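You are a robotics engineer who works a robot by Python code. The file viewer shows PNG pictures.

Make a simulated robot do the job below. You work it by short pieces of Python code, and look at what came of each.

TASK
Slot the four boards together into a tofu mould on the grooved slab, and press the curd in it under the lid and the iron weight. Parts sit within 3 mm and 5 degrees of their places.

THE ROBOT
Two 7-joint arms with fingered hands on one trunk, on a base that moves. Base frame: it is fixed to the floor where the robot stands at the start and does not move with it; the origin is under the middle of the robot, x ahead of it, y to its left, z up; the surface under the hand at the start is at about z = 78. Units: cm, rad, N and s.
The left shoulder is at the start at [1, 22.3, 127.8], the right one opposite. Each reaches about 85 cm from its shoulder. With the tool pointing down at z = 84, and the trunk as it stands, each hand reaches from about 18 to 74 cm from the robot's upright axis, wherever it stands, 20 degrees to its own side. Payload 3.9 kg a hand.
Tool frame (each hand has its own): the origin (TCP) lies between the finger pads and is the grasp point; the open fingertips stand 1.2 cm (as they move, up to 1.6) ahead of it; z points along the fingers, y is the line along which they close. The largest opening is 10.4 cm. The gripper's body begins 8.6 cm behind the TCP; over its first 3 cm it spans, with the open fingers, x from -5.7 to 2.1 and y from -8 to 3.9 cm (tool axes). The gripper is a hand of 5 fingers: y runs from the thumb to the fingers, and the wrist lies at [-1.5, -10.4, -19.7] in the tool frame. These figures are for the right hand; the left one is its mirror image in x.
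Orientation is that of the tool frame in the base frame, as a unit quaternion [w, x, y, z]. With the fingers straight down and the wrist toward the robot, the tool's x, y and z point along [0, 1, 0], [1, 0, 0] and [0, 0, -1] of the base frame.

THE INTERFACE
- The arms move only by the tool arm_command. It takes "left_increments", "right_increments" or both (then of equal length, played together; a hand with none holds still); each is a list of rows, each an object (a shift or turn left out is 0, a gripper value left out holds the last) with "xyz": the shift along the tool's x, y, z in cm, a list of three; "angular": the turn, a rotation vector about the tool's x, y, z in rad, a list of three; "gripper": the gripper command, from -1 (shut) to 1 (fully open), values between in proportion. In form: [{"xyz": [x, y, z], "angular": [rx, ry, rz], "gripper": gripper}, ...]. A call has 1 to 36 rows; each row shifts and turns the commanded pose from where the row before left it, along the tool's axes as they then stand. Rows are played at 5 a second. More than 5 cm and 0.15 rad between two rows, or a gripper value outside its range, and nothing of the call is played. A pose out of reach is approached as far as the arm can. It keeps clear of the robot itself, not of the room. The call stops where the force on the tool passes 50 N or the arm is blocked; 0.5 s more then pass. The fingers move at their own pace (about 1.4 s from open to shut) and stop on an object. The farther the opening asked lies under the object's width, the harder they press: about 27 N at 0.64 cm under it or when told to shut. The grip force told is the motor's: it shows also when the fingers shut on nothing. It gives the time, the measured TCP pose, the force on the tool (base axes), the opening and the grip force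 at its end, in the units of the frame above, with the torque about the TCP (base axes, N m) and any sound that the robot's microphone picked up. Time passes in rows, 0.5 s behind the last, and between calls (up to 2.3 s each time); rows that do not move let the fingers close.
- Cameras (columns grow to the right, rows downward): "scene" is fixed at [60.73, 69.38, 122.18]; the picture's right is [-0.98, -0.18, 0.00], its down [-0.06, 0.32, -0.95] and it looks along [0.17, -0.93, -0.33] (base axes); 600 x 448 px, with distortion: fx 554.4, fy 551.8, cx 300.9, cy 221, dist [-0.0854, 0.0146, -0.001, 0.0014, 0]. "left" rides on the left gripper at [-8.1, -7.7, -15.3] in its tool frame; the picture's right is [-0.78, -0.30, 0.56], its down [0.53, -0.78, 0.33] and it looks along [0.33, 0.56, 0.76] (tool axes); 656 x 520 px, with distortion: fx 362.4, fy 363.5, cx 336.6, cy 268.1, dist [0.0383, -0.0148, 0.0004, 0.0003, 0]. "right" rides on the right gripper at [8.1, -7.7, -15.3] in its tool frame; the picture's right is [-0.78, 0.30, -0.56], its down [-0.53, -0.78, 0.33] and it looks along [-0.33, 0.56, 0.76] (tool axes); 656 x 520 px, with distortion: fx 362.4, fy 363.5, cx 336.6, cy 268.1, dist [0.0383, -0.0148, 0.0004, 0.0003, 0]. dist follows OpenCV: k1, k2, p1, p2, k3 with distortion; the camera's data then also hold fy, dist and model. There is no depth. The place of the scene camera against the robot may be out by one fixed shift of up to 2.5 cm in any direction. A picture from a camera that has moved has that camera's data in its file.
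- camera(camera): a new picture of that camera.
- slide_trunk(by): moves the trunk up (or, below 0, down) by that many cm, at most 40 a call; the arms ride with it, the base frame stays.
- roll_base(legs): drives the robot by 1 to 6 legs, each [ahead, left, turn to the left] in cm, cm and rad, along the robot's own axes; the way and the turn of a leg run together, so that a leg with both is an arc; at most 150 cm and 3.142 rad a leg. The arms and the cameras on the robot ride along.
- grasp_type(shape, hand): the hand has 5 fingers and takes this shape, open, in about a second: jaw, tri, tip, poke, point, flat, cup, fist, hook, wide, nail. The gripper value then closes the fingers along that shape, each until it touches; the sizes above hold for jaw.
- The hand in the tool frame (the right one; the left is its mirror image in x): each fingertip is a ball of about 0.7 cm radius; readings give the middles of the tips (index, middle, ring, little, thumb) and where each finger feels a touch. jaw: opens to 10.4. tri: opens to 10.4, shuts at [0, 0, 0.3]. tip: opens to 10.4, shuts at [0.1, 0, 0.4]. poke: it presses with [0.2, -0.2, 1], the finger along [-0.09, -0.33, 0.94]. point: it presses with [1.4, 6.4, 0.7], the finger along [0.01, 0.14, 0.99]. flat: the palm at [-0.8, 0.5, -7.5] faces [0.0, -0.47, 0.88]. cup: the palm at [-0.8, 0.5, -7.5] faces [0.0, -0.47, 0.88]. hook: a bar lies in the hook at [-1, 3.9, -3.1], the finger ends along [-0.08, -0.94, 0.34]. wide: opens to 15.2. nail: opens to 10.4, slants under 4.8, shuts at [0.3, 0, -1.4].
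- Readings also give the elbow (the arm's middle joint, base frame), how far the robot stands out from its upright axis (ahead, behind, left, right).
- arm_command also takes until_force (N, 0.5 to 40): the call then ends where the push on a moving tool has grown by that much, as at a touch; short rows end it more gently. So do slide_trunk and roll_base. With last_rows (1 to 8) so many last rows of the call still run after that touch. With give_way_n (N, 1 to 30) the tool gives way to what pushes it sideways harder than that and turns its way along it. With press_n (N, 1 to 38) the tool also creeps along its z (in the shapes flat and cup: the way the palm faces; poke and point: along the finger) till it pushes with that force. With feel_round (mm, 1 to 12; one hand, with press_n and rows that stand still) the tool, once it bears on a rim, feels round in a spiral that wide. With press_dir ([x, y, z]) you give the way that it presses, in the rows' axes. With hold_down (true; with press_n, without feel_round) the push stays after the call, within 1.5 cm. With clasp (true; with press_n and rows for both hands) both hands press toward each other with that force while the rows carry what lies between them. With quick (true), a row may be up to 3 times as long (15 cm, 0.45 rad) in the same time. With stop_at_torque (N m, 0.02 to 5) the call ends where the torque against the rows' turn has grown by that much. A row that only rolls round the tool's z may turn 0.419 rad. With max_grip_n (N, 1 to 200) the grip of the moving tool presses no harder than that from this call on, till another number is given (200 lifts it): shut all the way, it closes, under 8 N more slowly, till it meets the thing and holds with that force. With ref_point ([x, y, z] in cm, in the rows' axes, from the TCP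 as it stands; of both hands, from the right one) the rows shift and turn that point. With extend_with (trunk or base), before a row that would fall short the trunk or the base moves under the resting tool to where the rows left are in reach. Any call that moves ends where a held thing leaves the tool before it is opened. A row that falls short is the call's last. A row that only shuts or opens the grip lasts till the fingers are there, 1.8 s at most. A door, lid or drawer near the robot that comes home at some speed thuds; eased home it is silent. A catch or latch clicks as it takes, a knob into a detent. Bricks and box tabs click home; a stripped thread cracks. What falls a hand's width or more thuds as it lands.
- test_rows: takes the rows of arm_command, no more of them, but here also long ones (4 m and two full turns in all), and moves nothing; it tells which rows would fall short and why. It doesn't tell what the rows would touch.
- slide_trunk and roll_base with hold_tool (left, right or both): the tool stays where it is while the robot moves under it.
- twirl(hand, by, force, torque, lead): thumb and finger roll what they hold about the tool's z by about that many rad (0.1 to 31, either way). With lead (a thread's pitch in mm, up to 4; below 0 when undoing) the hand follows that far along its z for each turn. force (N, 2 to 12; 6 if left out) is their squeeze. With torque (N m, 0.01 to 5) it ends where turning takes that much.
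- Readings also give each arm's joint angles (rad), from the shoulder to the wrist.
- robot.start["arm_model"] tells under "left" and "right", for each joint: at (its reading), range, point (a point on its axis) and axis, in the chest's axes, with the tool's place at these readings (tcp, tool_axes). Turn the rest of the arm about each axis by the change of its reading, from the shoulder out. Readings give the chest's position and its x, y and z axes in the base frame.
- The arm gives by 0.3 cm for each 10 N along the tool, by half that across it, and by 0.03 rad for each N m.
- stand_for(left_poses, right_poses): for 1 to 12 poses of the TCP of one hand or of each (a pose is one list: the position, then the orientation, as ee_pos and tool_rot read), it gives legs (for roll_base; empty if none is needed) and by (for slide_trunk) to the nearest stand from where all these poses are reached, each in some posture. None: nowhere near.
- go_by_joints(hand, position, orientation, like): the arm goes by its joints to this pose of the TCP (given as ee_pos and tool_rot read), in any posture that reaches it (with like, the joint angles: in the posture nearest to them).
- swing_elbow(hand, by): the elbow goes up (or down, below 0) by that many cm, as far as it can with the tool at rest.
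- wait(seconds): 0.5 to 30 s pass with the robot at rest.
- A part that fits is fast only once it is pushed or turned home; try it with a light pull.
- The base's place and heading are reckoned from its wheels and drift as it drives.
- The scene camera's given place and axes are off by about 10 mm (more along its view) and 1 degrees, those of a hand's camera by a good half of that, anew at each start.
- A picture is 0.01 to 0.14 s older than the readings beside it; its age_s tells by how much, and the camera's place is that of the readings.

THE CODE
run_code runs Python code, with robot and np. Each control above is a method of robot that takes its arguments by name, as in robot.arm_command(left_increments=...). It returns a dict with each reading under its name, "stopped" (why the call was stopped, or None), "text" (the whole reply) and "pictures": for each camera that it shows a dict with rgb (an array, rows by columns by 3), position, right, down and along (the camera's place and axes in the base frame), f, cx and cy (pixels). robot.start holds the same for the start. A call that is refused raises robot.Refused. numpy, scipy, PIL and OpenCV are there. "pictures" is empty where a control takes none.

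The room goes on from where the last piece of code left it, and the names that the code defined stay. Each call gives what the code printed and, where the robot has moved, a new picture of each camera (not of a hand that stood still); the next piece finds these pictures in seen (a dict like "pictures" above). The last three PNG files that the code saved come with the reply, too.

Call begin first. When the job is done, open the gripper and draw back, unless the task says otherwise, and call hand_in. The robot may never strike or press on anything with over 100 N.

Request:
begin()

```text
The code runs in /workdir/runs/start0.
time: 0.0
left_ee_pos: [52.24, 7.75, 108.28]
left_tool_rot: [-0.001, 0.707, 0.707, 0.0]
left_force: [-0.1, 0.3, -0.5]
left_ft_torque: [0.01, -0.01, -0.02]
left_grip_width: 10.37
left_grip_force: 0.1
left_shape: jaw
left_fingertips: [[-0.56, 5.83, 0.27], [1.1, 5.94, 0.47], [2.8, 6.0, 0.04], [4.33, 5.65, -1.92], [0.05, -5.88, 0.17]]
left_joint angles: [1.033, 0.34, -0.846, 1.785, 0.522, -1.777, 0.89]
left_elbow: [28.86, 31.7, 112.79]
right_ee_pos: [42.48, -26.76, 103.72]
right_tool_rot: [-0.002, 0.707, 0.707, 0.001]
right_force: [0.1, -0.8, -0.8]
right_ft_torque: [-0.02, 0.03, -0.01]
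right_grip_width: 10.35
right_grip_force: 0.0
right_shape: jaw
right_fingertips: [[0.63, 5.83, 0.27], [-1.12, 5.94, 0.39], [-2.85, 5.93, 0.01], [-4.3, 5.7, -1.93], [-0.04, -5.85, 0.18]]
right_joint angles: [0.374, 0.489, -0.07, 2.215, 0.466, -1.845, 0.351]
right_elbow: [13.29, -37.71, 101.62]
trunk travel left (down, up): [-39.1, 0.0]
robot x, y, heading: [0.01, -0.22, -0.003]
stands out: [59.8, 30.0, 39.0, 44.7]
chest position: [-2.84, -0.11, 127.65]
chest axes: [[1.0, 0.0, -0.0015], [0.0, 1.0, 0.0007], [0.0015, -0.0007, 1.0]]
at 0 s; pictures: scene, right, left
```

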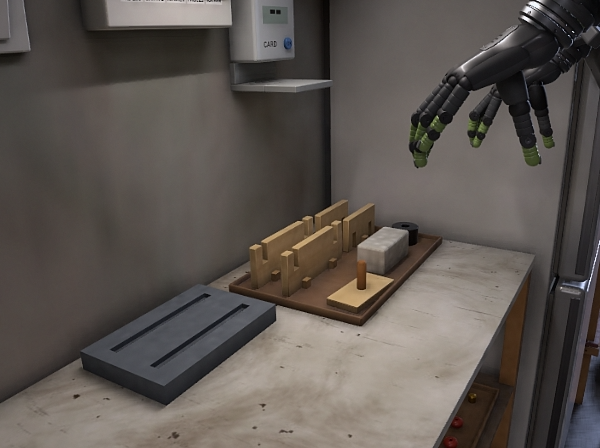

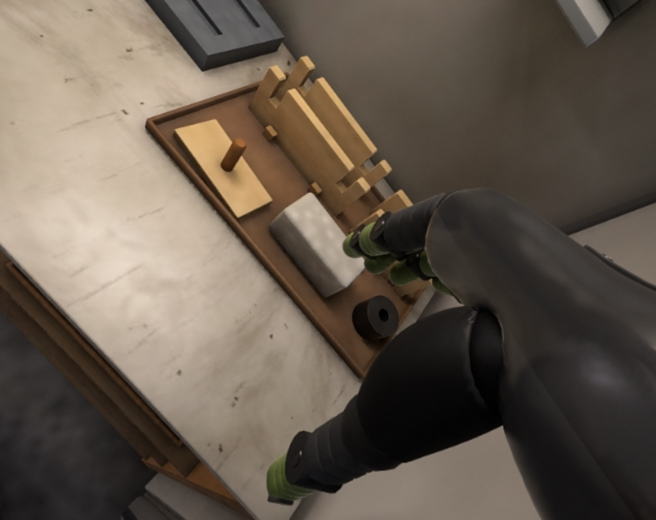

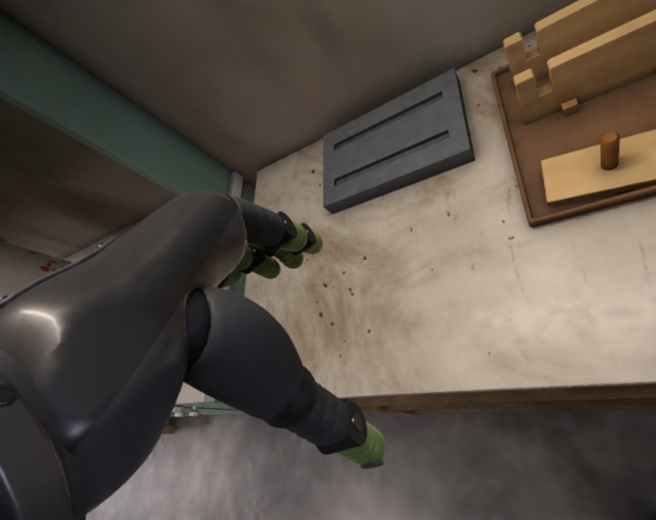

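```python
import numpy as np, cv2, os, json
from PIL import Image
from scipy.spatial.transform import Rotation as R
print(robot.start.keys())
for k,v in robot.start['pictures'].items():
    print(k,{a:(b if a!='rgb' else b.shape) for a,b in v.items()})
print(robot.start['arm_model'])
def save(p,name,box=None,s=2):
    im=p['rgb'] if isinstance(p,dict) else p
    if box: im=im[box[1]:box[3],box[0]:box[2]]
    im=cv2.resize(np.ascontiguousarray(im),None,fx=s,fy=s,interpolation=cv2.INTER_CUBIC)
    Image.fromarray(im).save(name)
P0=robot.start['pictures']
save(P0['scene'],'a.png',(200,170,460,350),4)
save(P0['right'],'b.png',(130,0,460,390),3)
save(P0['left'],'c.png',(300,0,656,260),3)
```

```text
dict_keys(['stopped', 'text', 'time', 'left_ee_pos', 'left_tool_rot', 'left_force', 'left_ft_torque', 'left_grip_width', 'left_grip_force', 'left_shape', 'left_fingertips', 'left_joint angles', 'left_elbow', 'right_ee_pos', 'right_tool_rot', 'right_force', 'right_ft_torque', 'right_grip_width', 'right_grip_force', 'right_shape', 'right_fingertips', 'right_joint angles', 'right_elbow', 'trunk travel left (down, up)', 'robot x, y, heading', 'stands out', 'chest position', 'chest axes', 'pictures', 'arm_model'])
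scene {'position': array([ 60.73,  69.38, 122.18]), 'right': array([-0.9839, -0.1786,  0.    ]), 'down': array([-0.0581,  0.3201, -0.9456]), 'along': array([ 0.1688, -0.9304, -0.3253]), 'f': 554.4, 'cx': 300.9, 'cy': 221.0, 'fy': 551.8, 'dist': array([-0.0854,  0.0146, -0.001 ,  0.0014,  0.    ]), 'model': 'radial', 'age_s': 0.081, 'rgb': (448, 600, 3)}
right {'position': array([ 34.93, -18.72, 119.02]), 'right': array([ 0.2967, -0.777 ,  0.5551]), 'down': array([-0.7772, -0.5342, -0.3325]), 'along': array([ 0.5549, -0.3328, -0.7624]), 'f': 362.4, 'cx': 336.6, 'cy': 268.1, 'fy': 363.5, 'dist': array([ 0.0383, -0.0148,  0.0004,  0.0003,  0.    ]), 'model': 'radial', 'age_s': 0.107, 'rgb': (520, 656, 3)}
left {'position': array([ 44.5 ,  -0.5 , 123.53]), 'right': array([-0.2973, -0.7766, -0.5555]), 'down': array([-0.7778,  0.5345, -0.3309]), 'along': array([ 0.5538,  0.3337, -0.7629]), 'f': 362.4, 'cx': 336.6, 'cy': 268.1, 'fy': 363.5, 'dist': array([ 0.0383, -0.0148,  0.0004,  0.0003,  0.    ]), 'model': 'radial', 'age_s': 0.091, 'rgb': (520, 656, 3)}
{'left': {'at': [1.03376, 0.34069, -0.84614, 1.78547, 0.52203, -1.77657, 0.89029], 'range': [[-1.15192, 2.96706], [-0.40143, 2.56563], [-2.56563, 2.56563], [0.03491, 2.51327], [-2.86234, 2.86234], [-2.00713, 2.00713], [-3.00197, 3.00197]], 'point': [[3.82, 15.44, 0.05], [3.82, 22.39, 0.05], [11.79, 25.67, -4.68], [31.48, 31.92, -14.83], [36.86, 24.91, -10.41], [44.43, 9.28, 0.6], [47.75, 9.27, -3.79]], 'axis': [[0.0, -1.0, 0.0007], [0.5104, 0.0006, 0.8599], [-0.8105, -0.3338, 0.4813], [-0.1917, -0.6253, -0.7565], [-0.3681, 0.7603, -0.5352], [-0.6198, -0.6297, -0.4683], [-0.6032, 0.0006, 0.7976]], 'slides': [False, False, False, False, False, False, False], 'tcp': [54.91, 7.76, -19.11], 'tool_axes': [[-0.0001, 1.0, -0.0008],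 [1.0, 0.0001, 0.0017], [0.0017, -0.0008, -1.0]]}, 'right': {'at': [0.37298, 0.48799, -0.06894, 2.21482, 0.4653, -1.84516, 0.35046], 'range': [[-1.15192, 2.96706], [-0.40143, 2.56563], [-2.56563, 2.56563], [0.03491, 2.51327], [-2.86234, 2.86234], [-2.00713, 2.00713], [-3.00197, 3.00197]], 'point': [[3.82, -15.27, 0.07], [3.82, -22.22, 0.08], [7.0, -26.83, -8.0], [16.29, -37.47, -26.18], [23.33, -34.95, -19.72], [34.81, -28.15, -4.07], [38.12, -28.15, -8.46]], 'axis': [[0.0, -1.0, 0.0007], [-0.9308, -0.0002, -0.3656], [0.323, -0.4694, -0.8218], [-0.1068, -0.8809, 0.4611], [0.5581, 0.3307, 0.761], [0.2737, -0.9392, 0.2074], [0.6029, -0.0005, -0.7978]], 'slides': [False, False, False, False, False, False, False], 'tcp': [45.28, -26.66, -23.79], 'tool_axes': [[0.0003, 1.0, -0.0004], [1.0, -0.0003, 0.0014], [0.0014, -0.0004, -1.0]]}}
at 0 s; pictures: a.png, b.png, c.png
```

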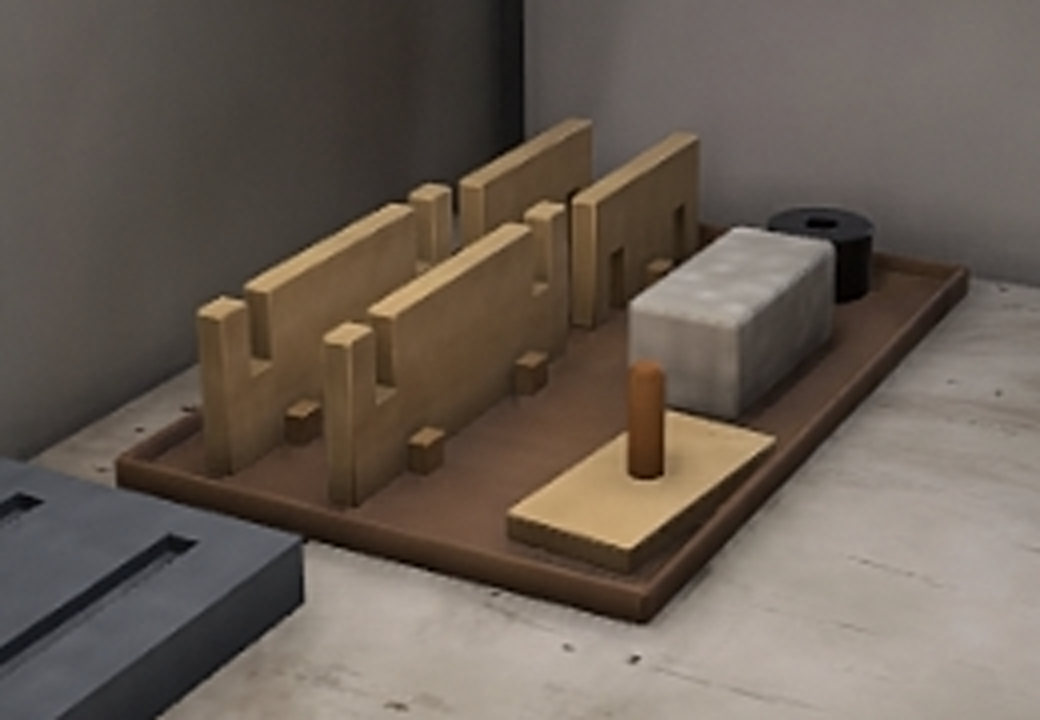

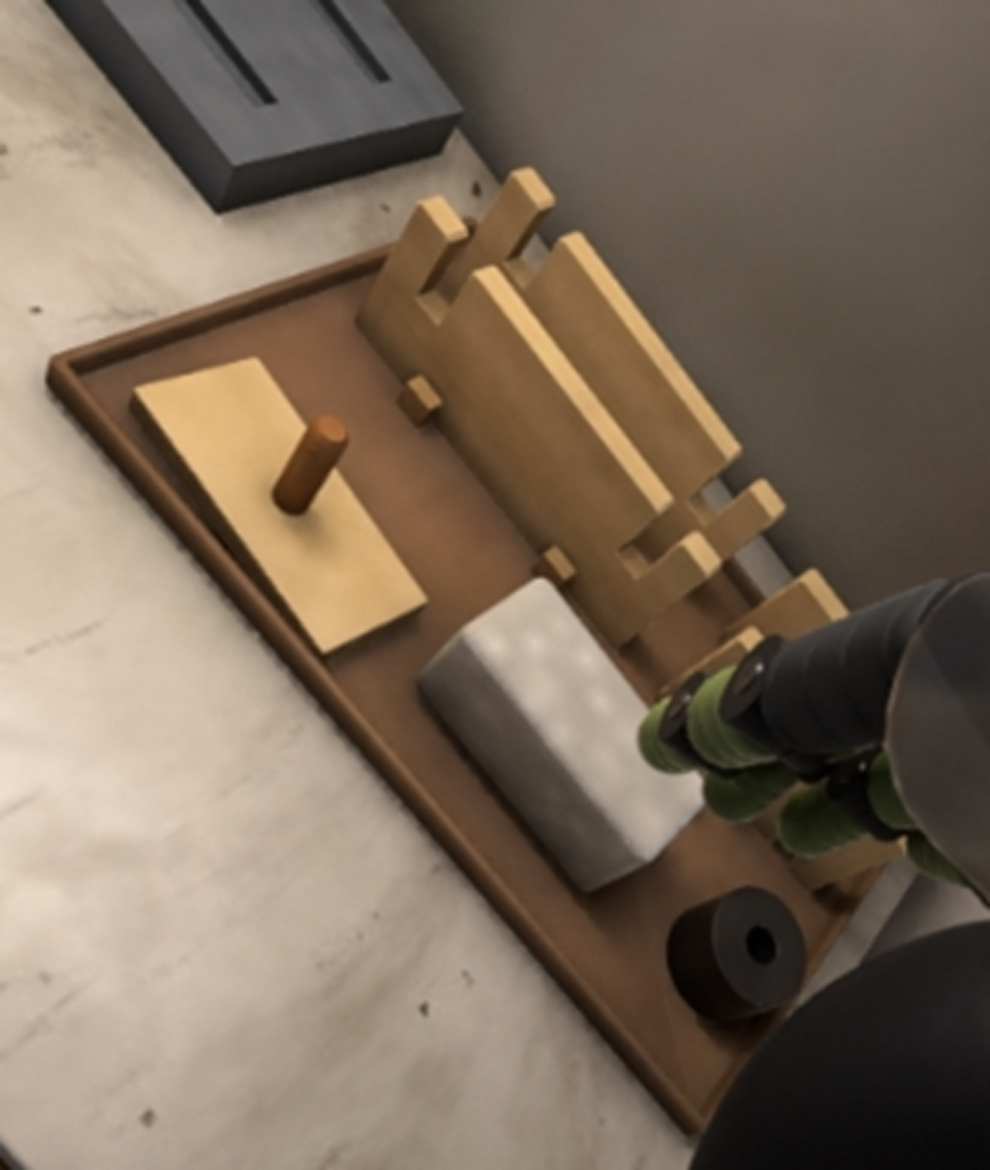

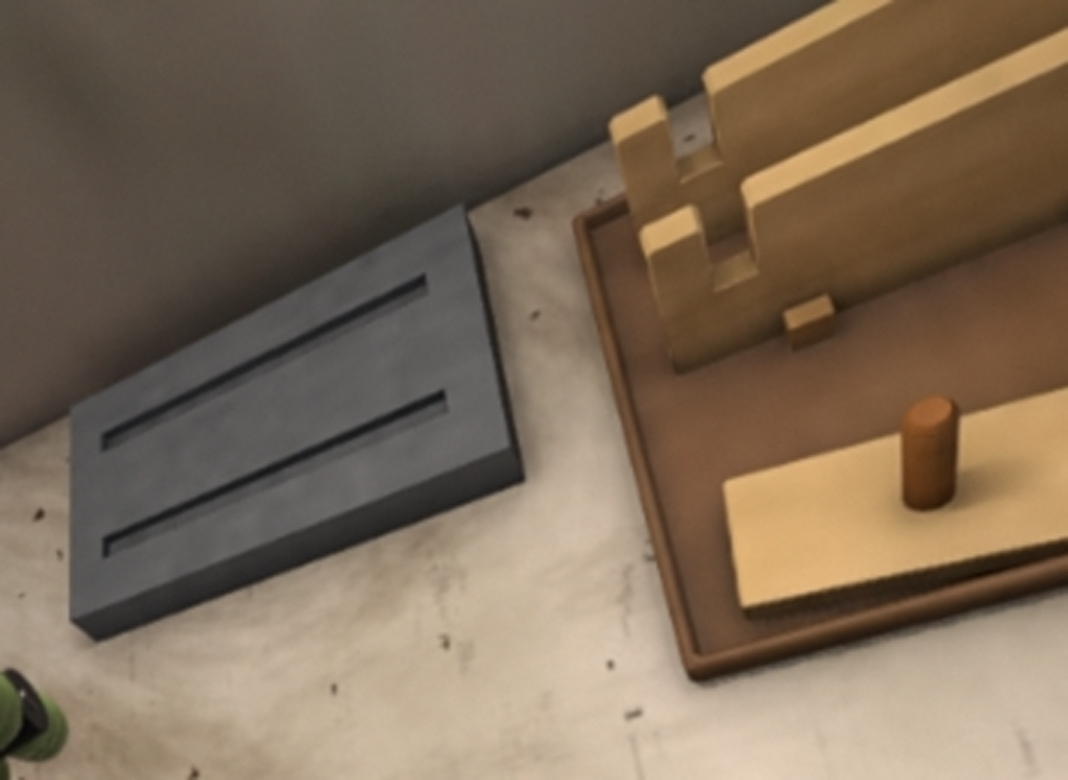

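```python
def Kof(p): return np.array([[p['f'],0,p['cx']],[0,p.get('fy',p['f']),p['cy']],[0,0,1.]])
def Rof(p): return np.array([p['right'],p['down'],p['along']]).T  # cam->base
def ray(p,uv):
    n=cv2.undistortPoints(np.array([[uv]],float),Kof(p),np.array(p['dist'],float))[0,0]
    d=Rof(p)@np.array([n[0],n[1],1.]); return np.array(p['position'],float),d/np.linalg.norm(d)
def onz(p,uv,z):
    o,d=ray(p,uv); return o+d*(z-o[2])/d[2]
def proj(p,X):
    X=np.atleast_2d(np.array(X,float)); Xc=(X-np.array(p['position']))@Rof(p)
    uv,_=cv2.projectPoints(Xc,np.zeros(3),np.zeros(3),Kof(p),np.array(p['dist'],float)); return uv[:,0]
def tri(obs):
    A=np.zeros((3,3));b=np.zeros(3);rs=[]
    for p,uv in obs:
        o,d=ray(p,uv);M=np.eye(3)-np.outer(d,d);A+=M;b+=M@o;rs.append((o,M))
    X=np.linalg.solve(A,b); return X,[round(float(np.linalg.norm(M@(X-o))),2) for o,M in rs]
np.set_printoptions(precision=2,suppress=True,linewidth=150)
S,Rr,L=P0['scene'],P0['right'],P0['left']
a=lambda u,v:(200+(u+.5)/4-.5,170+(v+.5)/4-.5)
b=lambda u,v:(130+(u+.5)/3-.5,(v+.5)/3-.5)
c=lambda u,v:(300+(u+.5)/3-.5,(v+.5)/3-.5)
for n,o in {
'slab near right top':[(S,a(303,541)),(Rr,b(233,167)),(L,c(510,447))],
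'slab near right bot':[(S,a(303,603)),(Rr,b(218,212)),(L,c(524,481))],
'slab far right top':[(Rr,b(463,112)),(L,c(463,205))],
'slab near left top':[(S,(165,386)),(L,c(71,620))],
'slab far left top':[(S,(81,351)),(L,c(70,409))],
'tray corner':[(S,a(645,598)),(Rr,b(55,362)),(L,c(692,668))],
'peg top':[(S,a(647,368)),(Rr,b(331,429)),(L,c(932,411))],
'lid nl':[(S,a(630,549)),(Rr,b(133,391)),(L,c(744,607))],
'lid fl':[(S,a(508,513)),(Rr,b(257,358)),(L,c(724,484))],
'lid nr':[(S,a(776,437)),(Rr,b(324,653))],
'lid fr':[(S,a(670,411)),(Rr,b(426,602))],
'near long top left ear':[(S,a(348,332)),(Rr,b(443,219)),(L,c(670,229))],
'far long top left ear':[(S,a(222,306)),(Rr,b(533,189)),(L,c(638,118))],
'near long top right ear':[(S,a(545,208)),(Rr,b(702,553))],
'far long top right ear':[(S,a(431,190)),(Rr,b(766,500))],
'weight top':[(S,a(822,221)),(Rr,b(761,943))],
'curd nl':[(S,a(738,323)),(Rr,b(461,631))],
'curd fl':[(S,a(630,301)),(Rr,b(543,577))],
'curd nr':[(S,a(835,243)),(Rr,b(648,864))],
}.items(): print(n,*tri(o))
```

```text
slab near right top [78.7  -6.53 81.54] [0.19, 0.16, 0.03]
slab near right bot [78.79 -6.5  78.8 ] [0.24, 0.22, 0.04]
slab far right top [ 93.17 -11.93  81.87] [0.28, 0.28]
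slab near left top [87.46 16.28 81.05] [0.11, 0.11]
slab far left top [102.11  11.06  81.01] [0.13, 0.13]
tray corner [65.33 -6.69 80.15] [0.21, 0.08, 0.23]
peg top [ 66.15 -16.16  85.67] [0.15, 0.2, 0.28]
lid nl [66.1  -9.36 80.72] [0.14, 0.17, 0.27]
lid fl [ 71.35 -11.83  80.69] [0.18, 0.19, 0.21]
lid nr [ 60.52 -20.78  80.87] [0.03, 0.03]
lid fr [ 65.49 -23.15  80.85] [0.24, 0.24]
near long top left ear [ 78.51 -14.88  86.93] [0.06, 0.19, 0.2]
far long top left ear [ 84.55 -17.1   86.87] [0.08, 0.28, 0.22]
near long top right ear [ 72.25 -31.91  87.13] [0.08, 0.08]
far long top right ear [ 78.25 -34.05  87.04] [0.14, 0.14]
weight top [ 58.82 -42.9   83.49] [0.1, 0.1]
curd nl [ 62.51 -24.51  84.66] [0.02, 0.02]
curd fl [ 67.56 -26.48  84.64] [0.03, 0.03]
curd nr [ 58.17 -35.73  84.78] [0.01, 0.01]
at 0 s; pictures: none, as the robot has not moved
```

```python
th=np.radians(-20.5); U=np.array([np.cos(th),np.sin(th),0]);V=np.array([-np.sin(th),np.cos(th),0])
uv=lambda X:np.array([X@U,X@V,X[2]])
for n,p,q in [('front edge L',L,(656,383)),('front edge L',L,(350,397)),('front S corner',S,(535,255)),('front S',S,(432,447)),('front R',Rr,(0,246)),('front R',Rr,(240,503)),('back left corner',L,(258,170)),('left edge',L,(246,290)),('back',L,(490,52)),('back S',S,(0,403)),('right end S',S,(443,239))]:
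    X=onz(p,q,78.5);print(n,X,uv(X))
for n,o in {'shelf':[(S,(296,89)),(Rr,(590,42))],'shelf2':[(S,(332,81)),(Rr,(612,20))]}.items():
    X,e=tri(o);print(n,X,uv(X),e)
for X in [[78.7,-6.53,81.54],[93.17,-11.93,81.87],[87.46,16.28,81.05],[102.11,11.06,81],[78.51,-14.88,86.93],[84.55,-17.1,86.87],[72.25,-31.91,87.13],[78.25,-34.05,87.04],[58.82,-42.9,83.49],[66.15,-16.16,85.67]]: print(uv(np.array(X)))
save(P0['scene'],'a.png',None,2);save(P0['right'],'b.png',None,2);save(P0['left'],'c.png',None,2)
```

```text
front edge L [46.42 -6.21 78.5 ] [45.66 10.44 78.5 ]
front edge L [57.93 24.2  78.5 ] [45.79 42.96 78.5 ]
front S corner [ 31.64 -42.69  78.5 ] [ 44.59 -28.91  78.5 ]
front S [55.13 18.47 78.5 ] [45.17 36.61 78.5 ]
front R [45.7  -5.53 78.5 ] [44.74 10.83 78.5 ]
front R [ 34.29 -35.68  78.5 ] [ 44.61 -21.41  78.5 ]
back left corner [111.74  28.59  78.5 ] [94.65 65.91 78.5 ]
left edge [85.13 38.61 78.5 ] [66.21 65.98 78.5 ]
back [ 94.3  -17.53  78.5 ] [94.47 16.6  78.5 ]
back S [108.07  20.96  78.5 ] [93.88 57.48 78.5 ]
right end S [ 50.13 -49.01  78.5 ] [ 64.12 -28.35  78.5 ]
shelf [ 81.42 -39.06 111.91] [ 89.94  -8.07 111.91] [0.31, 0.31]
shelf2 [ 73.92 -35.35 114.35] [ 81.62  -7.23 114.35] [0.8, 0.8]
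[76.   21.44 81.54]
[91.45 21.45 81.87]
[76.22 45.88 81.05]
[91.77 46.12 81.  ]
[78.75 13.56 86.93]
[85.18 13.59 86.87]
[78.85 -4.59 87.13]
[85.22 -4.49 87.04]
[ 70.12 -19.58  83.49]
[67.62  8.03 85.67]
at 0 s; pictures: a.png, b.png, c.png
```

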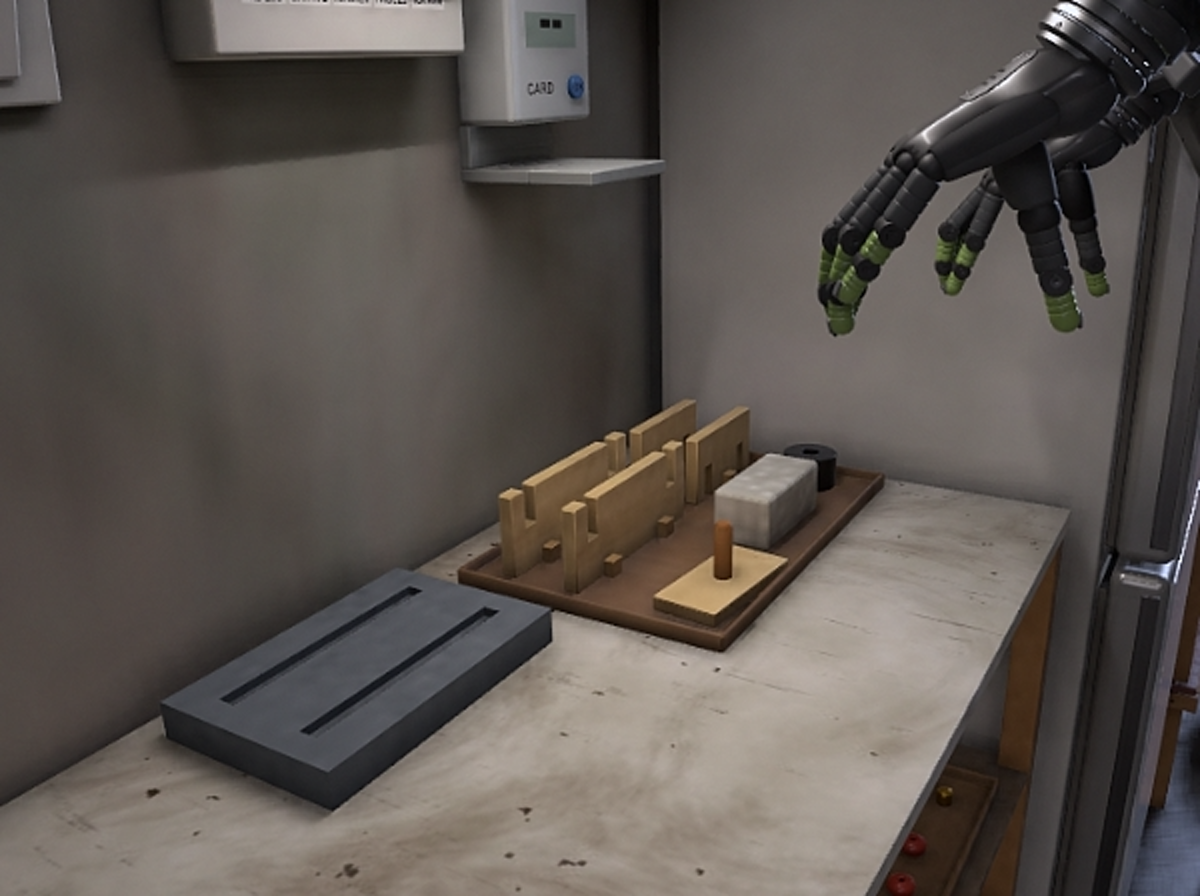

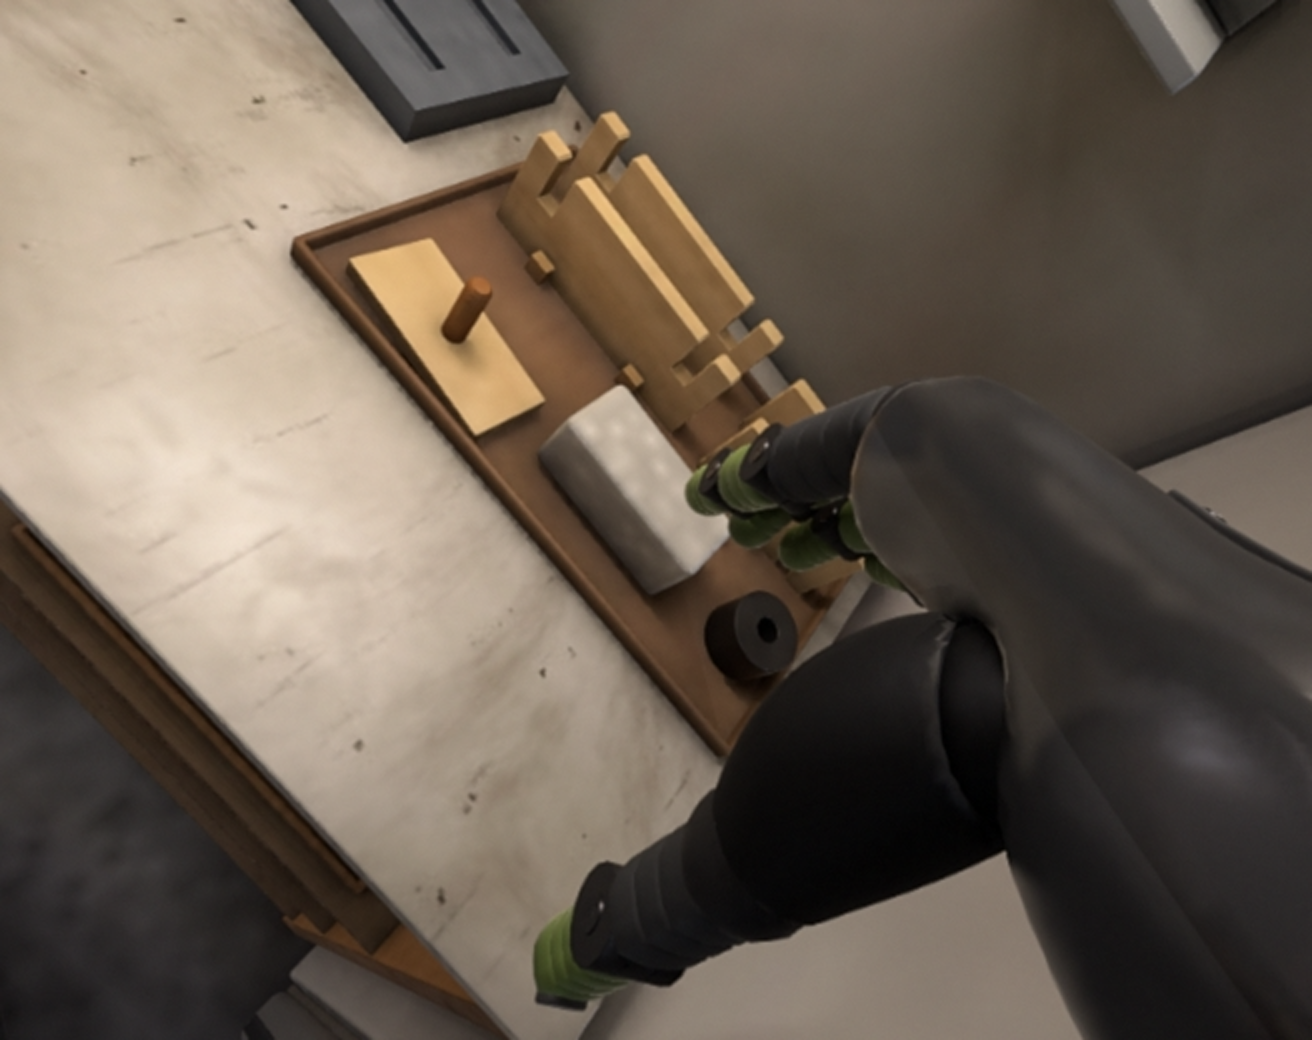

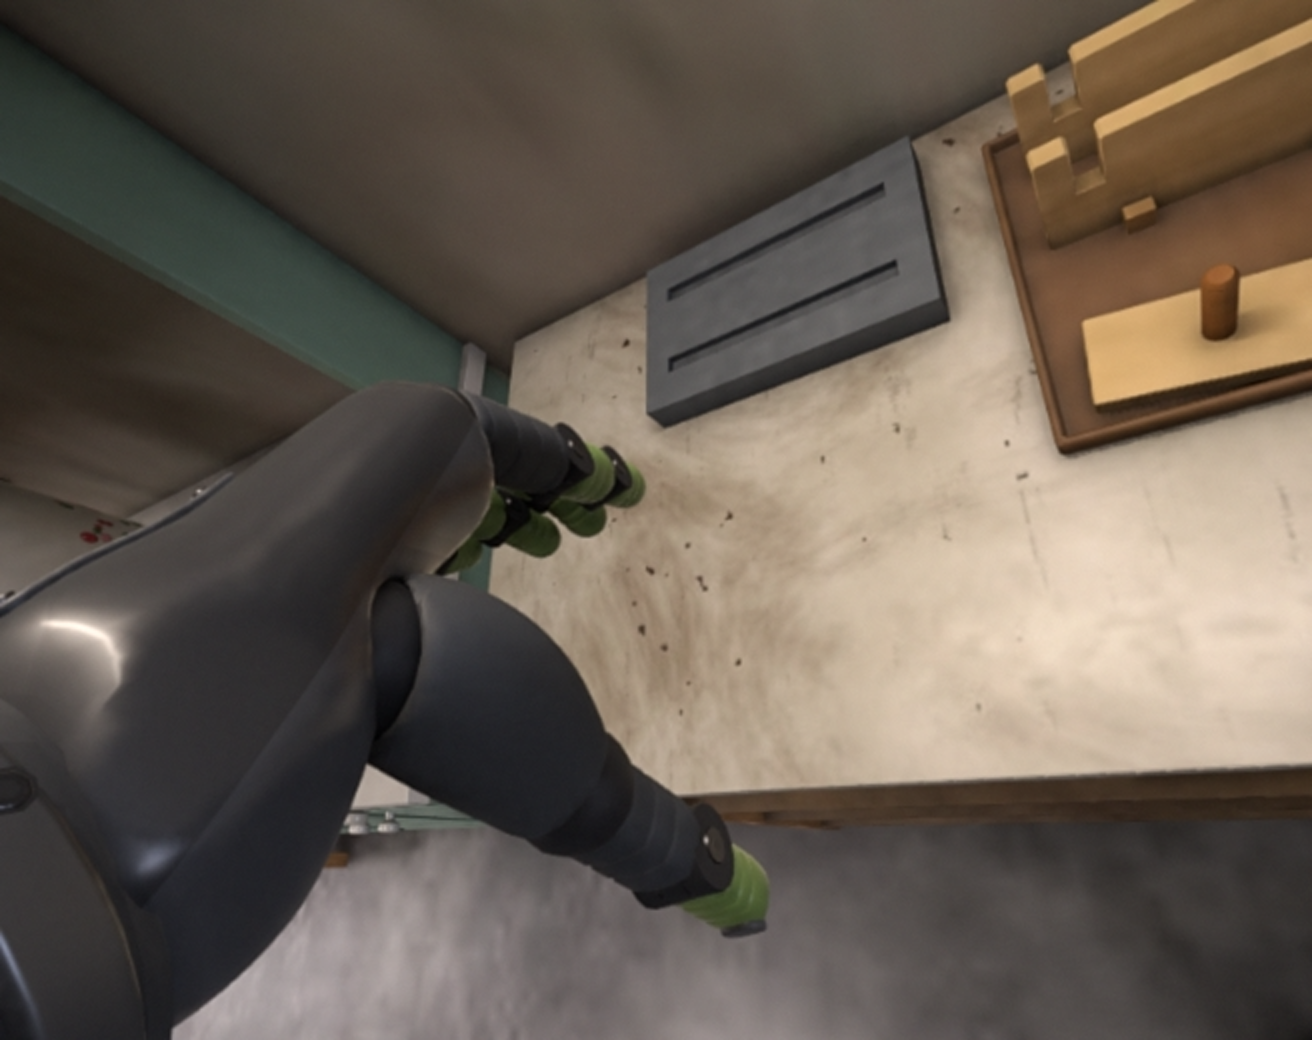

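```python
ST=dict(robot.start)
def upd(r):
    global ST
    for k,v in r.items():
        if k not in('pictures',): ST[k]=v
    return r
def q2R(q): return R.from_quat([q[1],q[2],q[3],q[0]]).as_matrix()
def R2q(M):
    q=R.from_matrix(M).as_quat(); return [float(q[3]),float(q[0]),float(q[1]),float(q[2])]
def pose(h): return np.array(ST[h+'_ee_pos'],float),q2R(ST[h+'_tool_rot'])
def W(u,v,z): return u*U+v*V+np.array([0,0,z])
def Rz(d): return R.from_euler('z',d,degrees=True).as_matrix()
RD=np.array([[0,1,0],[1,0,0],[0,0,-1.]]).T
def ori(yaw=0,pitch=0,roll=0):
    # yaw against the bench frame; pitch>0: fingers point more toward tool +y (wrist lower); 
    return Rz(np.degrees(th)+yaw)@RD@R.from_euler('x',-pitch,degrees=True).as_matrix()@R.from_euler('y',roll,degrees=True).as_matrix()
def rows_to(p0,R0,p1,R1,step=2.5,astep=0.1,g=None,n=None):
    rv=R.from_matrix(R0.T@R1).as_rotvec(); d=p1-p0
    if n is None: n=int(max(1,np.ceil(np.linalg.norm(d)/step),np.ceil(np.linalg.norm(rv)/astep)))
    rows=[];Rc=R0.copy()
    for i in range(n):
        row={'xyz':[float(x) for x in Rc.T@d/n],'angular':[float(x) for x in rv/n]}
        if g is not None: row['gripper']=float(g)
        rows.append(row);Rc=Rc@R.from_rotvec(rv/n).as_matrix()
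    return rows
def rep(h,r=None):
    p,M=pose(h)
    f=np.array(ST[h+'_force'])
    print(h,'uvz',uv(p),'F(uvz)',uv(f),'T',uv(np.array(ST[h+'_ft_torque'])),'w',ST[h+'_grip_width'],'gf',ST[h+'_grip_force'],'stopped:',ST.get('stopped'))
def cmd(h,rows,**k):
    return upd(robot.arm_command(**{h+'_increments':rows},**k))
def goto(h,p1,R1=None,step=2.5,astep=0.1,g=None,quiet=False,**k):
    p0,R0=pose(h)
    if R1 is None:R1=R0
    rows=rows_to(p0,R0,np.array(p1,float),R1,step,astep,g)
    for i in range(0,len(rows),36):
        r=cmd(h,rows[i:i+36],**k)
        if r['stopped']: break
    if not quiet:
        rep(h);p,M=pose(h);print('  err',uv(p-p1),'ang',np.degrees(R.from_matrix(M@R1.T).as_rotvec()))
    return r
def P7(p,M): return [float(x) for x in p]+R2q(M)
print(ori(0,20)[:,2],U)
for nm,ps in {'far long pick':[P7(W(85.2,4.5,85),ori())],'far place':[P7(W(87.2,33.7,87),ori())],'both':[P7(W(85.2,4.5,85),ori()),P7(W(87.2,33.7,87),ori()),P7(W(87.2,33.7,97),ori())],
  'short':[P7(W(85.2,-14,85),ori())],'short place':[P7(W(84,40.7,87),ori(90)),P7(W(84,26.7,87),ori(90))]}.items():
    print(nm,'R',robot.stand_for(right_poses=ps)['text'])
    print(nm,'L',robot.stand_for(left_poses=ps)['text'])
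```

```text
[ 0.32 -0.12 -0.94] [ 0.94 -0.35  0.  ]
far long pick R legs: [[15.0, 0.0, 0.0]]
by: -20.0
far long pick L legs: [[7.5, -15.0, 0.0], [0.0, 0.0, -0.524]]
by: -30.0
far place R legs: [[22.5, 15.0, 0.0], [0.0, 0.0, 0.262]]
by: -20.0
far place L legs: [[15.0, -7.5, 0.0], [0.0, 0.0, -0.524]]
by: -30.0
both R legs: [[30.0, 30.0, 0.0]]
by: -20.0
both L legs: [[15.0, 0.0, 0.0], [0.0, 0.0, -1.047]]
by: -10.0
short R legs: [[15.0, -7.5, 0.0]]
by: -10.0
short L legs: [[7.5, -7.5, 0.0], [0.0, 0.0, -1.047]]
by: -30.0
short place R legs: [[22.5, 15.0, 0.0], [0.0, 0.0, 0.524]]
by: -30.0
short place L legs: [[15.0, 0.0, 0.0], [0.0, 0.0, -1.047]]
by: -30.0
at 0 s; pictures: scene
```

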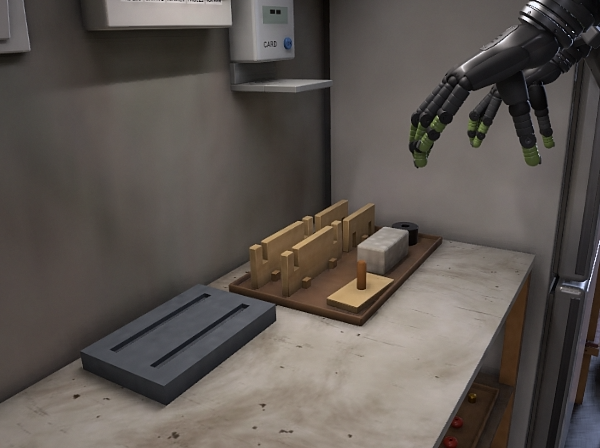

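```python
r=goto('left',[45,22,108],ori(-70),step=3,astep=0.12); V1=r['pictures']
r=goto('right',[38,-27,106],ori(-25),step=3,astep=0.12); V2=r['pictures']
print(r['text'])
```

```text
left uvz [ 34.36  36.2  108.16] F(uvz) [ 0.22 -0.02 -0.5 ] T [ 0.   -0.01  0.  ] w 10.37 gf 0.1 stopped: None
  err [-0.09 -0.16  0.16] ang [-0.12 -0.23  0.16]
right uvz [ 46.81 -10.49 104.57] F(uvz) [ 0.4  -0.49  1.  ] T [ 0.03  0.05 -0.01] w 10.38 gf 0.0 stopped: stopped in row 5 (right hand): the arm was blocked (forearm on something outside); the commanded pose is now the measured one
  err [ 1.76  1.49 -1.43] ang [ 0.28  0.24 24.31]
time: 5.3
left_ee_pos: [44.85, 21.9, 108.14]
left_tool_rot: [0.001, 1.0, -0.003, 0.002]
left_force: [0.1, -0.7, -0.2]
left_ft_torque: [0.0, 0.02, -0.01]
left_grip_width: 10.37
left_grip_force: 0.1
left_shape: jaw
left_fingertips: [[-0.56, 5.83, 0.27], [1.1, 5.94, 0.47], [2.8, 6.0, 0.04], [4.33, 5.65, -1.92], [0.05, -5.88, 0.17]]
left_joint angles: [0.937, 0.764, -0.585, 1.623, 1.653, -1.682, -0.892]
left_elbow: [21.59, 44.55, 114.47]
right_ee_pos: [40.17, -26.22, 104.57]
right_tool_rot: [-0.003, 0.825, 0.565, -0.001]
right_force: [0.2, -0.6, 1.0]
right_ft_torque: [0.05, 0.04, -0.01]
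right_grip_width: 10.38
right_grip_force: 0.0
right_shape: jaw
right_fingertips: [[0.63, 5.83, 0.27], [-1.12, 5.94, 0.39], [-2.85, 5.93, 0.01], [-4.3, 5.7, -1.93], [-0.04, -5.85, 0.18]]
right_joint angles: [0.459, 0.621, -0.314, 2.316, 0.367, -2.012, 0.887]
right_elbow: [14.76, -40.89, 104.7]
right joints allow a turn about the tool's z of: [0.0, -4.363]
the right forearm leant on something, up to 33 N
trunk travel left (down, up): [-39.1, 0.0]
robot x, y, heading: [0.01, -0.23, -0.003]
stands out: [51.5, 30.0, 52.1, 48.3]
chest position: [-2.92, -0.05, 127.63]
chest axes: [[1.0, -0.0003, -0.0009], [0.0003, 1.0, -0.0001], [0.0009, 0.0001, 1.0]]
stops so far: 1
stopped in row 5 (right hand): the arm was blocked (forearm on something outside); the commanded pose is now the measured one
at 5 s; pictures: scene, right, left
```

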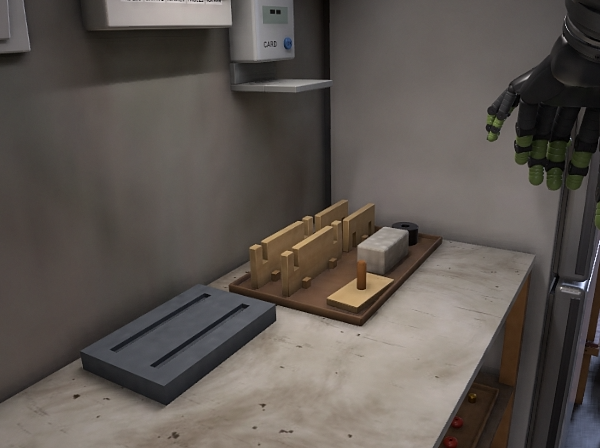

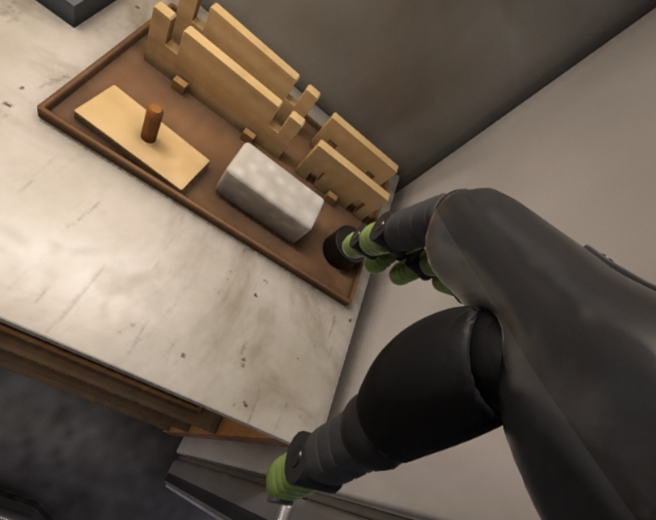

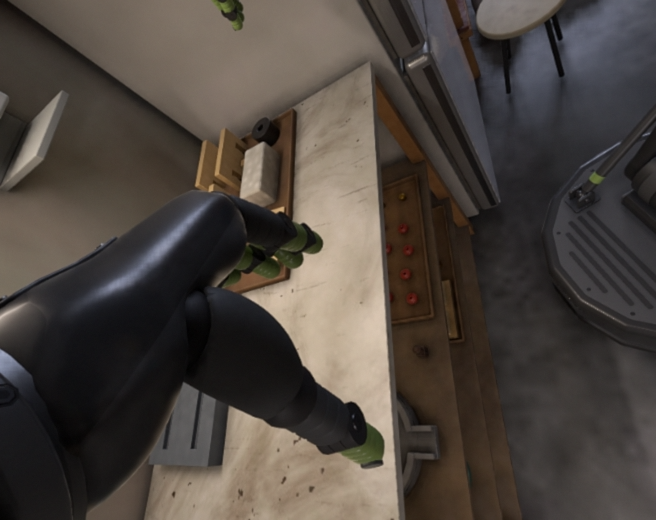

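```python
Lp=seen['left']
r=goto('right',[42.5,-25,104],ori(20.5),step=1,astep=0.05)
print(ST['right_elbow'],uv(np.array(ST['right_elbow'])),ST['stands out']); print([l for l in r['text'].split('\n') if 'leant' in l])
for n,q,z in [('door bottom corner',(499,203),3),('door bottom corner2',(481,210),3),('fridge body bottom',(468,217),0),('table leg foot',(473,233),0),('base front',(543,235),15),('base front low',(548,270),5),('table corner',(370,62),78.5),('low shelf edge',(500,400),15),('table edge',(402,500),78.5)]:
    print(n,uv(onz(Lp,q,z)))
print('handle',[uv(x) if i==0 else x for i,x in enumerate(tri([(Lp,(415,62)),(S,(572,288))]))])
save(Lp,'a.png',(328,0,656,360),3)
```

```text
right uvz [ 48.    -9.35 103.99] F(uvz) [ 0.47  0.18 -1.3 ] T [-0.    0.04  0.02] w 10.38 gf 0.0 stopped: stopped in row 7 (right hand): the arm was blocked (forearm on something outside); the commanded pose is now the measured one
  err [-0.57 -0.82 -0.01] ang [ 1.46 -0.49 -4.62]
[13.07, -40.64, 103.13] [ 26.47 -33.49 103.13] [51.7, 30.0, 52.0, 47.9]
['the right forearm leant on something, up to 78 N']
door bottom corner [ 36.51 -30.99   3.  ]
door bottom corner2 [ 42.59 -30.44   3.  ]
fridge body bottom [ 47.87 -30.99   0.  ]
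table leg foot [ 47.17 -24.01   0.  ]
base front [26.16 -9.54 15.  ]
base front low [27.51 -2.68  5.  ]
table corner [ 45.58 -25.41  78.5 ]
low shelf edge [45.49 33.42 15.  ]
table edge [45.33 47.72 78.5 ]
handle [array([ 36.72, -20.46,  76.8 ]), [0.64, 0.64]]
at 8 s; hardest press of base, trunk or arm so far: 66 N; pictures: scene, right, a.png
```

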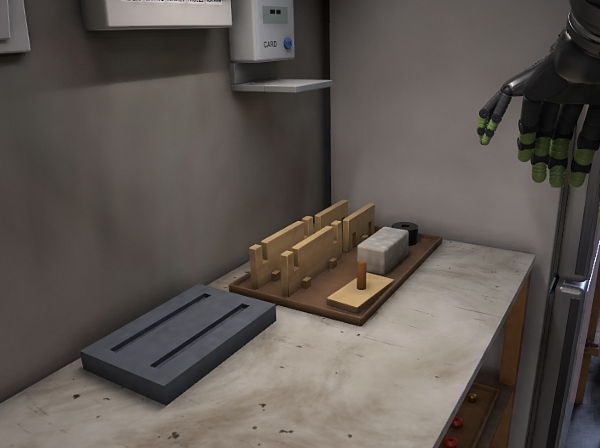

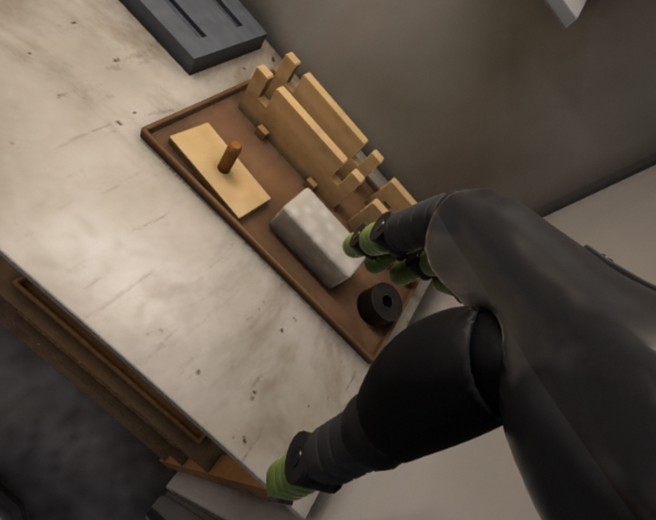

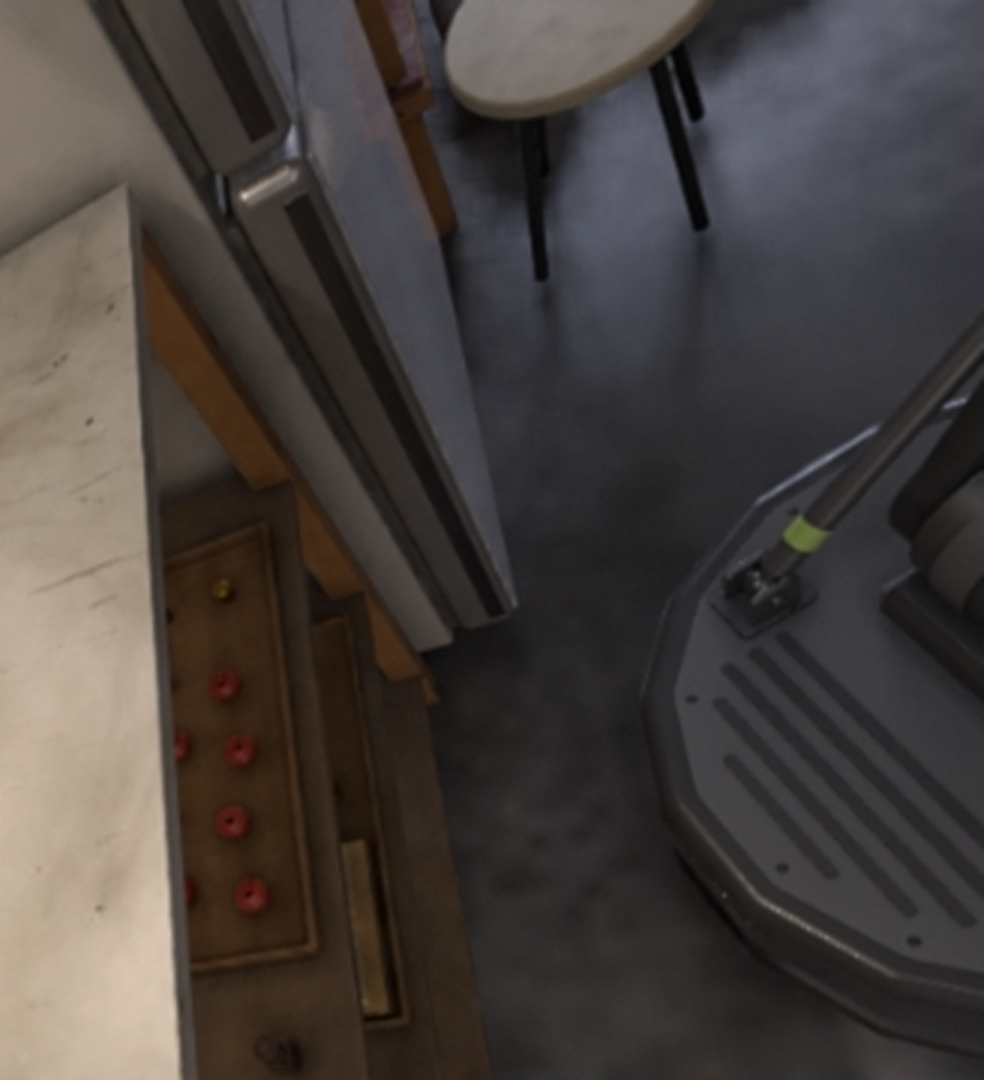

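```python
for q in [(170,430),(200,412),(250,415),(100,400)]: print(q,uv(onz(L,q,0)))
r=upd(robot.roll_base(legs=[[-3,6,0]]))
print(r['text'])
```

```text
(170, 430) [ 42.3  200.42   0.  ]
(200, 412) [ 50.06 178.51   0.  ]
(250, 415) [ 47.72 143.73   0.  ]
(100, 400) [ 60.54 279.68   0.  ]
time: 9.7
left_ee_pos: [41.87, 27.72, 108.3]
left_tool_rot: [0.001, 1.0, -0.003, 0.002]
left_force: [0.4, 0.3, -0.2]
left_ft_torque: [0.01, 0.01, -0.02]
left_grip_width: 10.37
left_grip_force: 0.0
left_shape: jaw
left_fingertips: [[-0.56, 5.83, 0.27], [1.1, 5.94, 0.47], [2.8, 6.0, 0.04], [4.33, 5.65, -1.92], [0.05, -5.88, 0.17]]
left_joint angles: [0.941, 0.764, -0.585, 1.625, 1.655, -1.684, -0.89]
left_elbow: [18.91, 49.89, 114.77]
right_ee_pos: [38.38, -19.53, 104.13]
right_tool_rot: [-0.004, 0.735, 0.678, 0.012]
right_force: [0.5, -0.8, 0.0]
right_ft_torque: [0.07, 0.02, -0.03]
right_grip_width: 10.38
right_grip_force: 0.0
right_shape: jaw
right_fingertips: [[0.63, 5.83, 0.27], [-1.12, 5.94, 0.39], [-2.85, 5.93, 0.01], [-4.3, 5.7, -1.93], [-0.04, -5.85, 0.18]]
right_joint angles: [0.389, 0.597, -0.187, 2.274, 0.494, -1.829, 0.59]
right_elbow: [9.64, -34.7, 103.09]
the right forearm leant on something, up to 14 N
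trunk travel left (down, up): [-39.1, 0.0]
robot x, y, heading: [-3.04, 5.63, -0.004]
stands out: [51.5, 30.0, 52.2, 47.8]
chest position: [-5.88, 5.87, 127.63]
chest axes: [[1.0, -0.002, -0.001], [0.002, 1.0, -0.0004], [0.001, 0.0004, 1.0]]
hardest press of base, trunk or arm so far: 66 N
stops so far: 2
at 10 s; hardest press of base, trunk or arm so far: 66 N; pictures: scene, right, left
```

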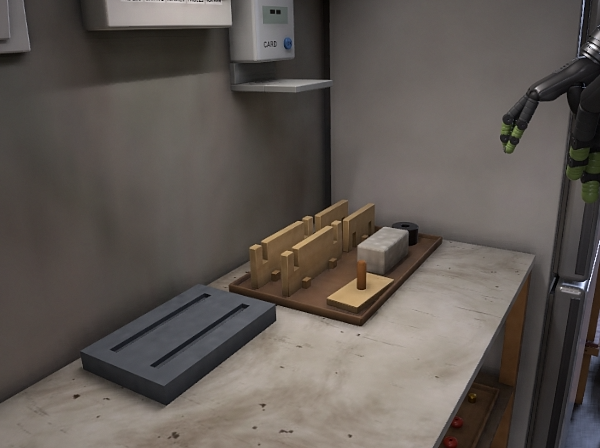

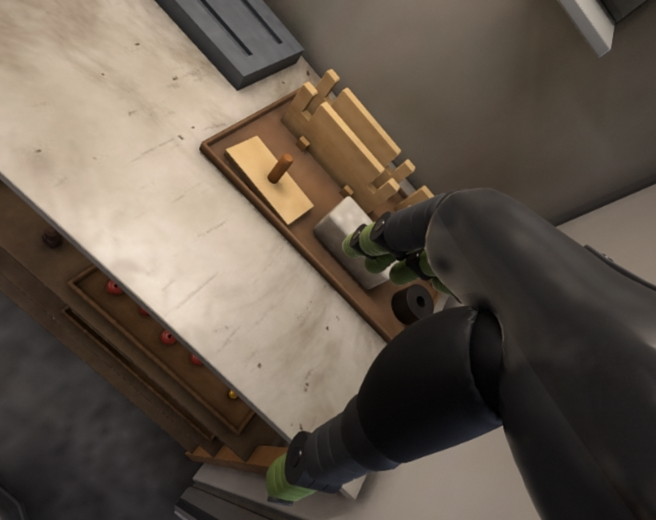

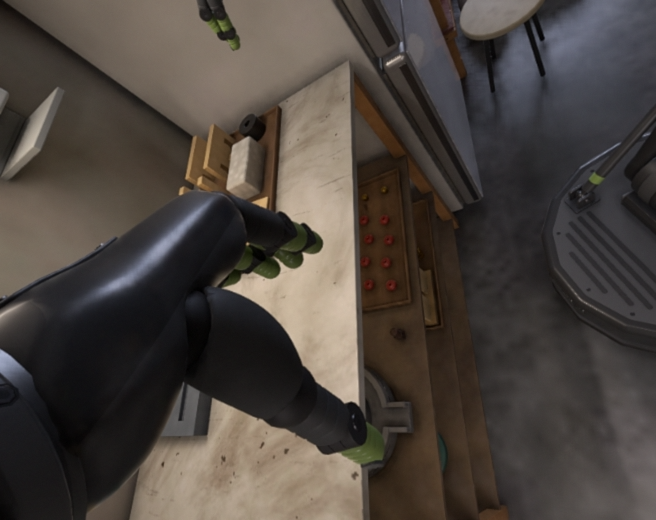

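```python
Lp2=seen['left']
for n,o in {'door corner at hinge':[(Lp,(429,53)),(Lp2,(406,52)),(S,(587,281))],'door bottom':[(Lp,(499,203)),(Lp2,(482,198)),(seen['right'],(176,502))],'table corner':[(Lp,(370,62)),(Lp2,(348,60)),(S,(535,255))]}.items():
    X,e=tri(o);print(n,uv(X),e)
r=goto('left',[45,27,110],ori(45),step=3,astep=0.1)
print(ST['left_elbow'],ST['stands out'],ST['left_joint angles'])
```

```text
door corner at hinge [ 33.63 -17.69  79.34] [0.44, 0.69, 0.29]
door bottom [ 35.84 -27.9    7.97] [0.18, 0.25, 0.11]
table corner [ 43.83 -20.8   81.63] [0.23, 0.14, 0.1]
left uvz [ 32.73  40.9  109.93] F(uvz) [ 0.61 -0.2  -0.4 ] T [0.01 0.03 0.01] w 10.37 gf 0.1 stopped: None
  err [ 0.03 -0.15 -0.07] ang [-0.19  0.12 -0.1 ]
[21.47, 47.34, 115.31] [54.8, 30.0, 49.4, 47.9] [1.045, 0.677, -0.834, 2.019, 0.634, -1.958, 1.244]
at 15 s; hardest press of base, trunk or arm so far: 66 N; pictures: scene, left
```

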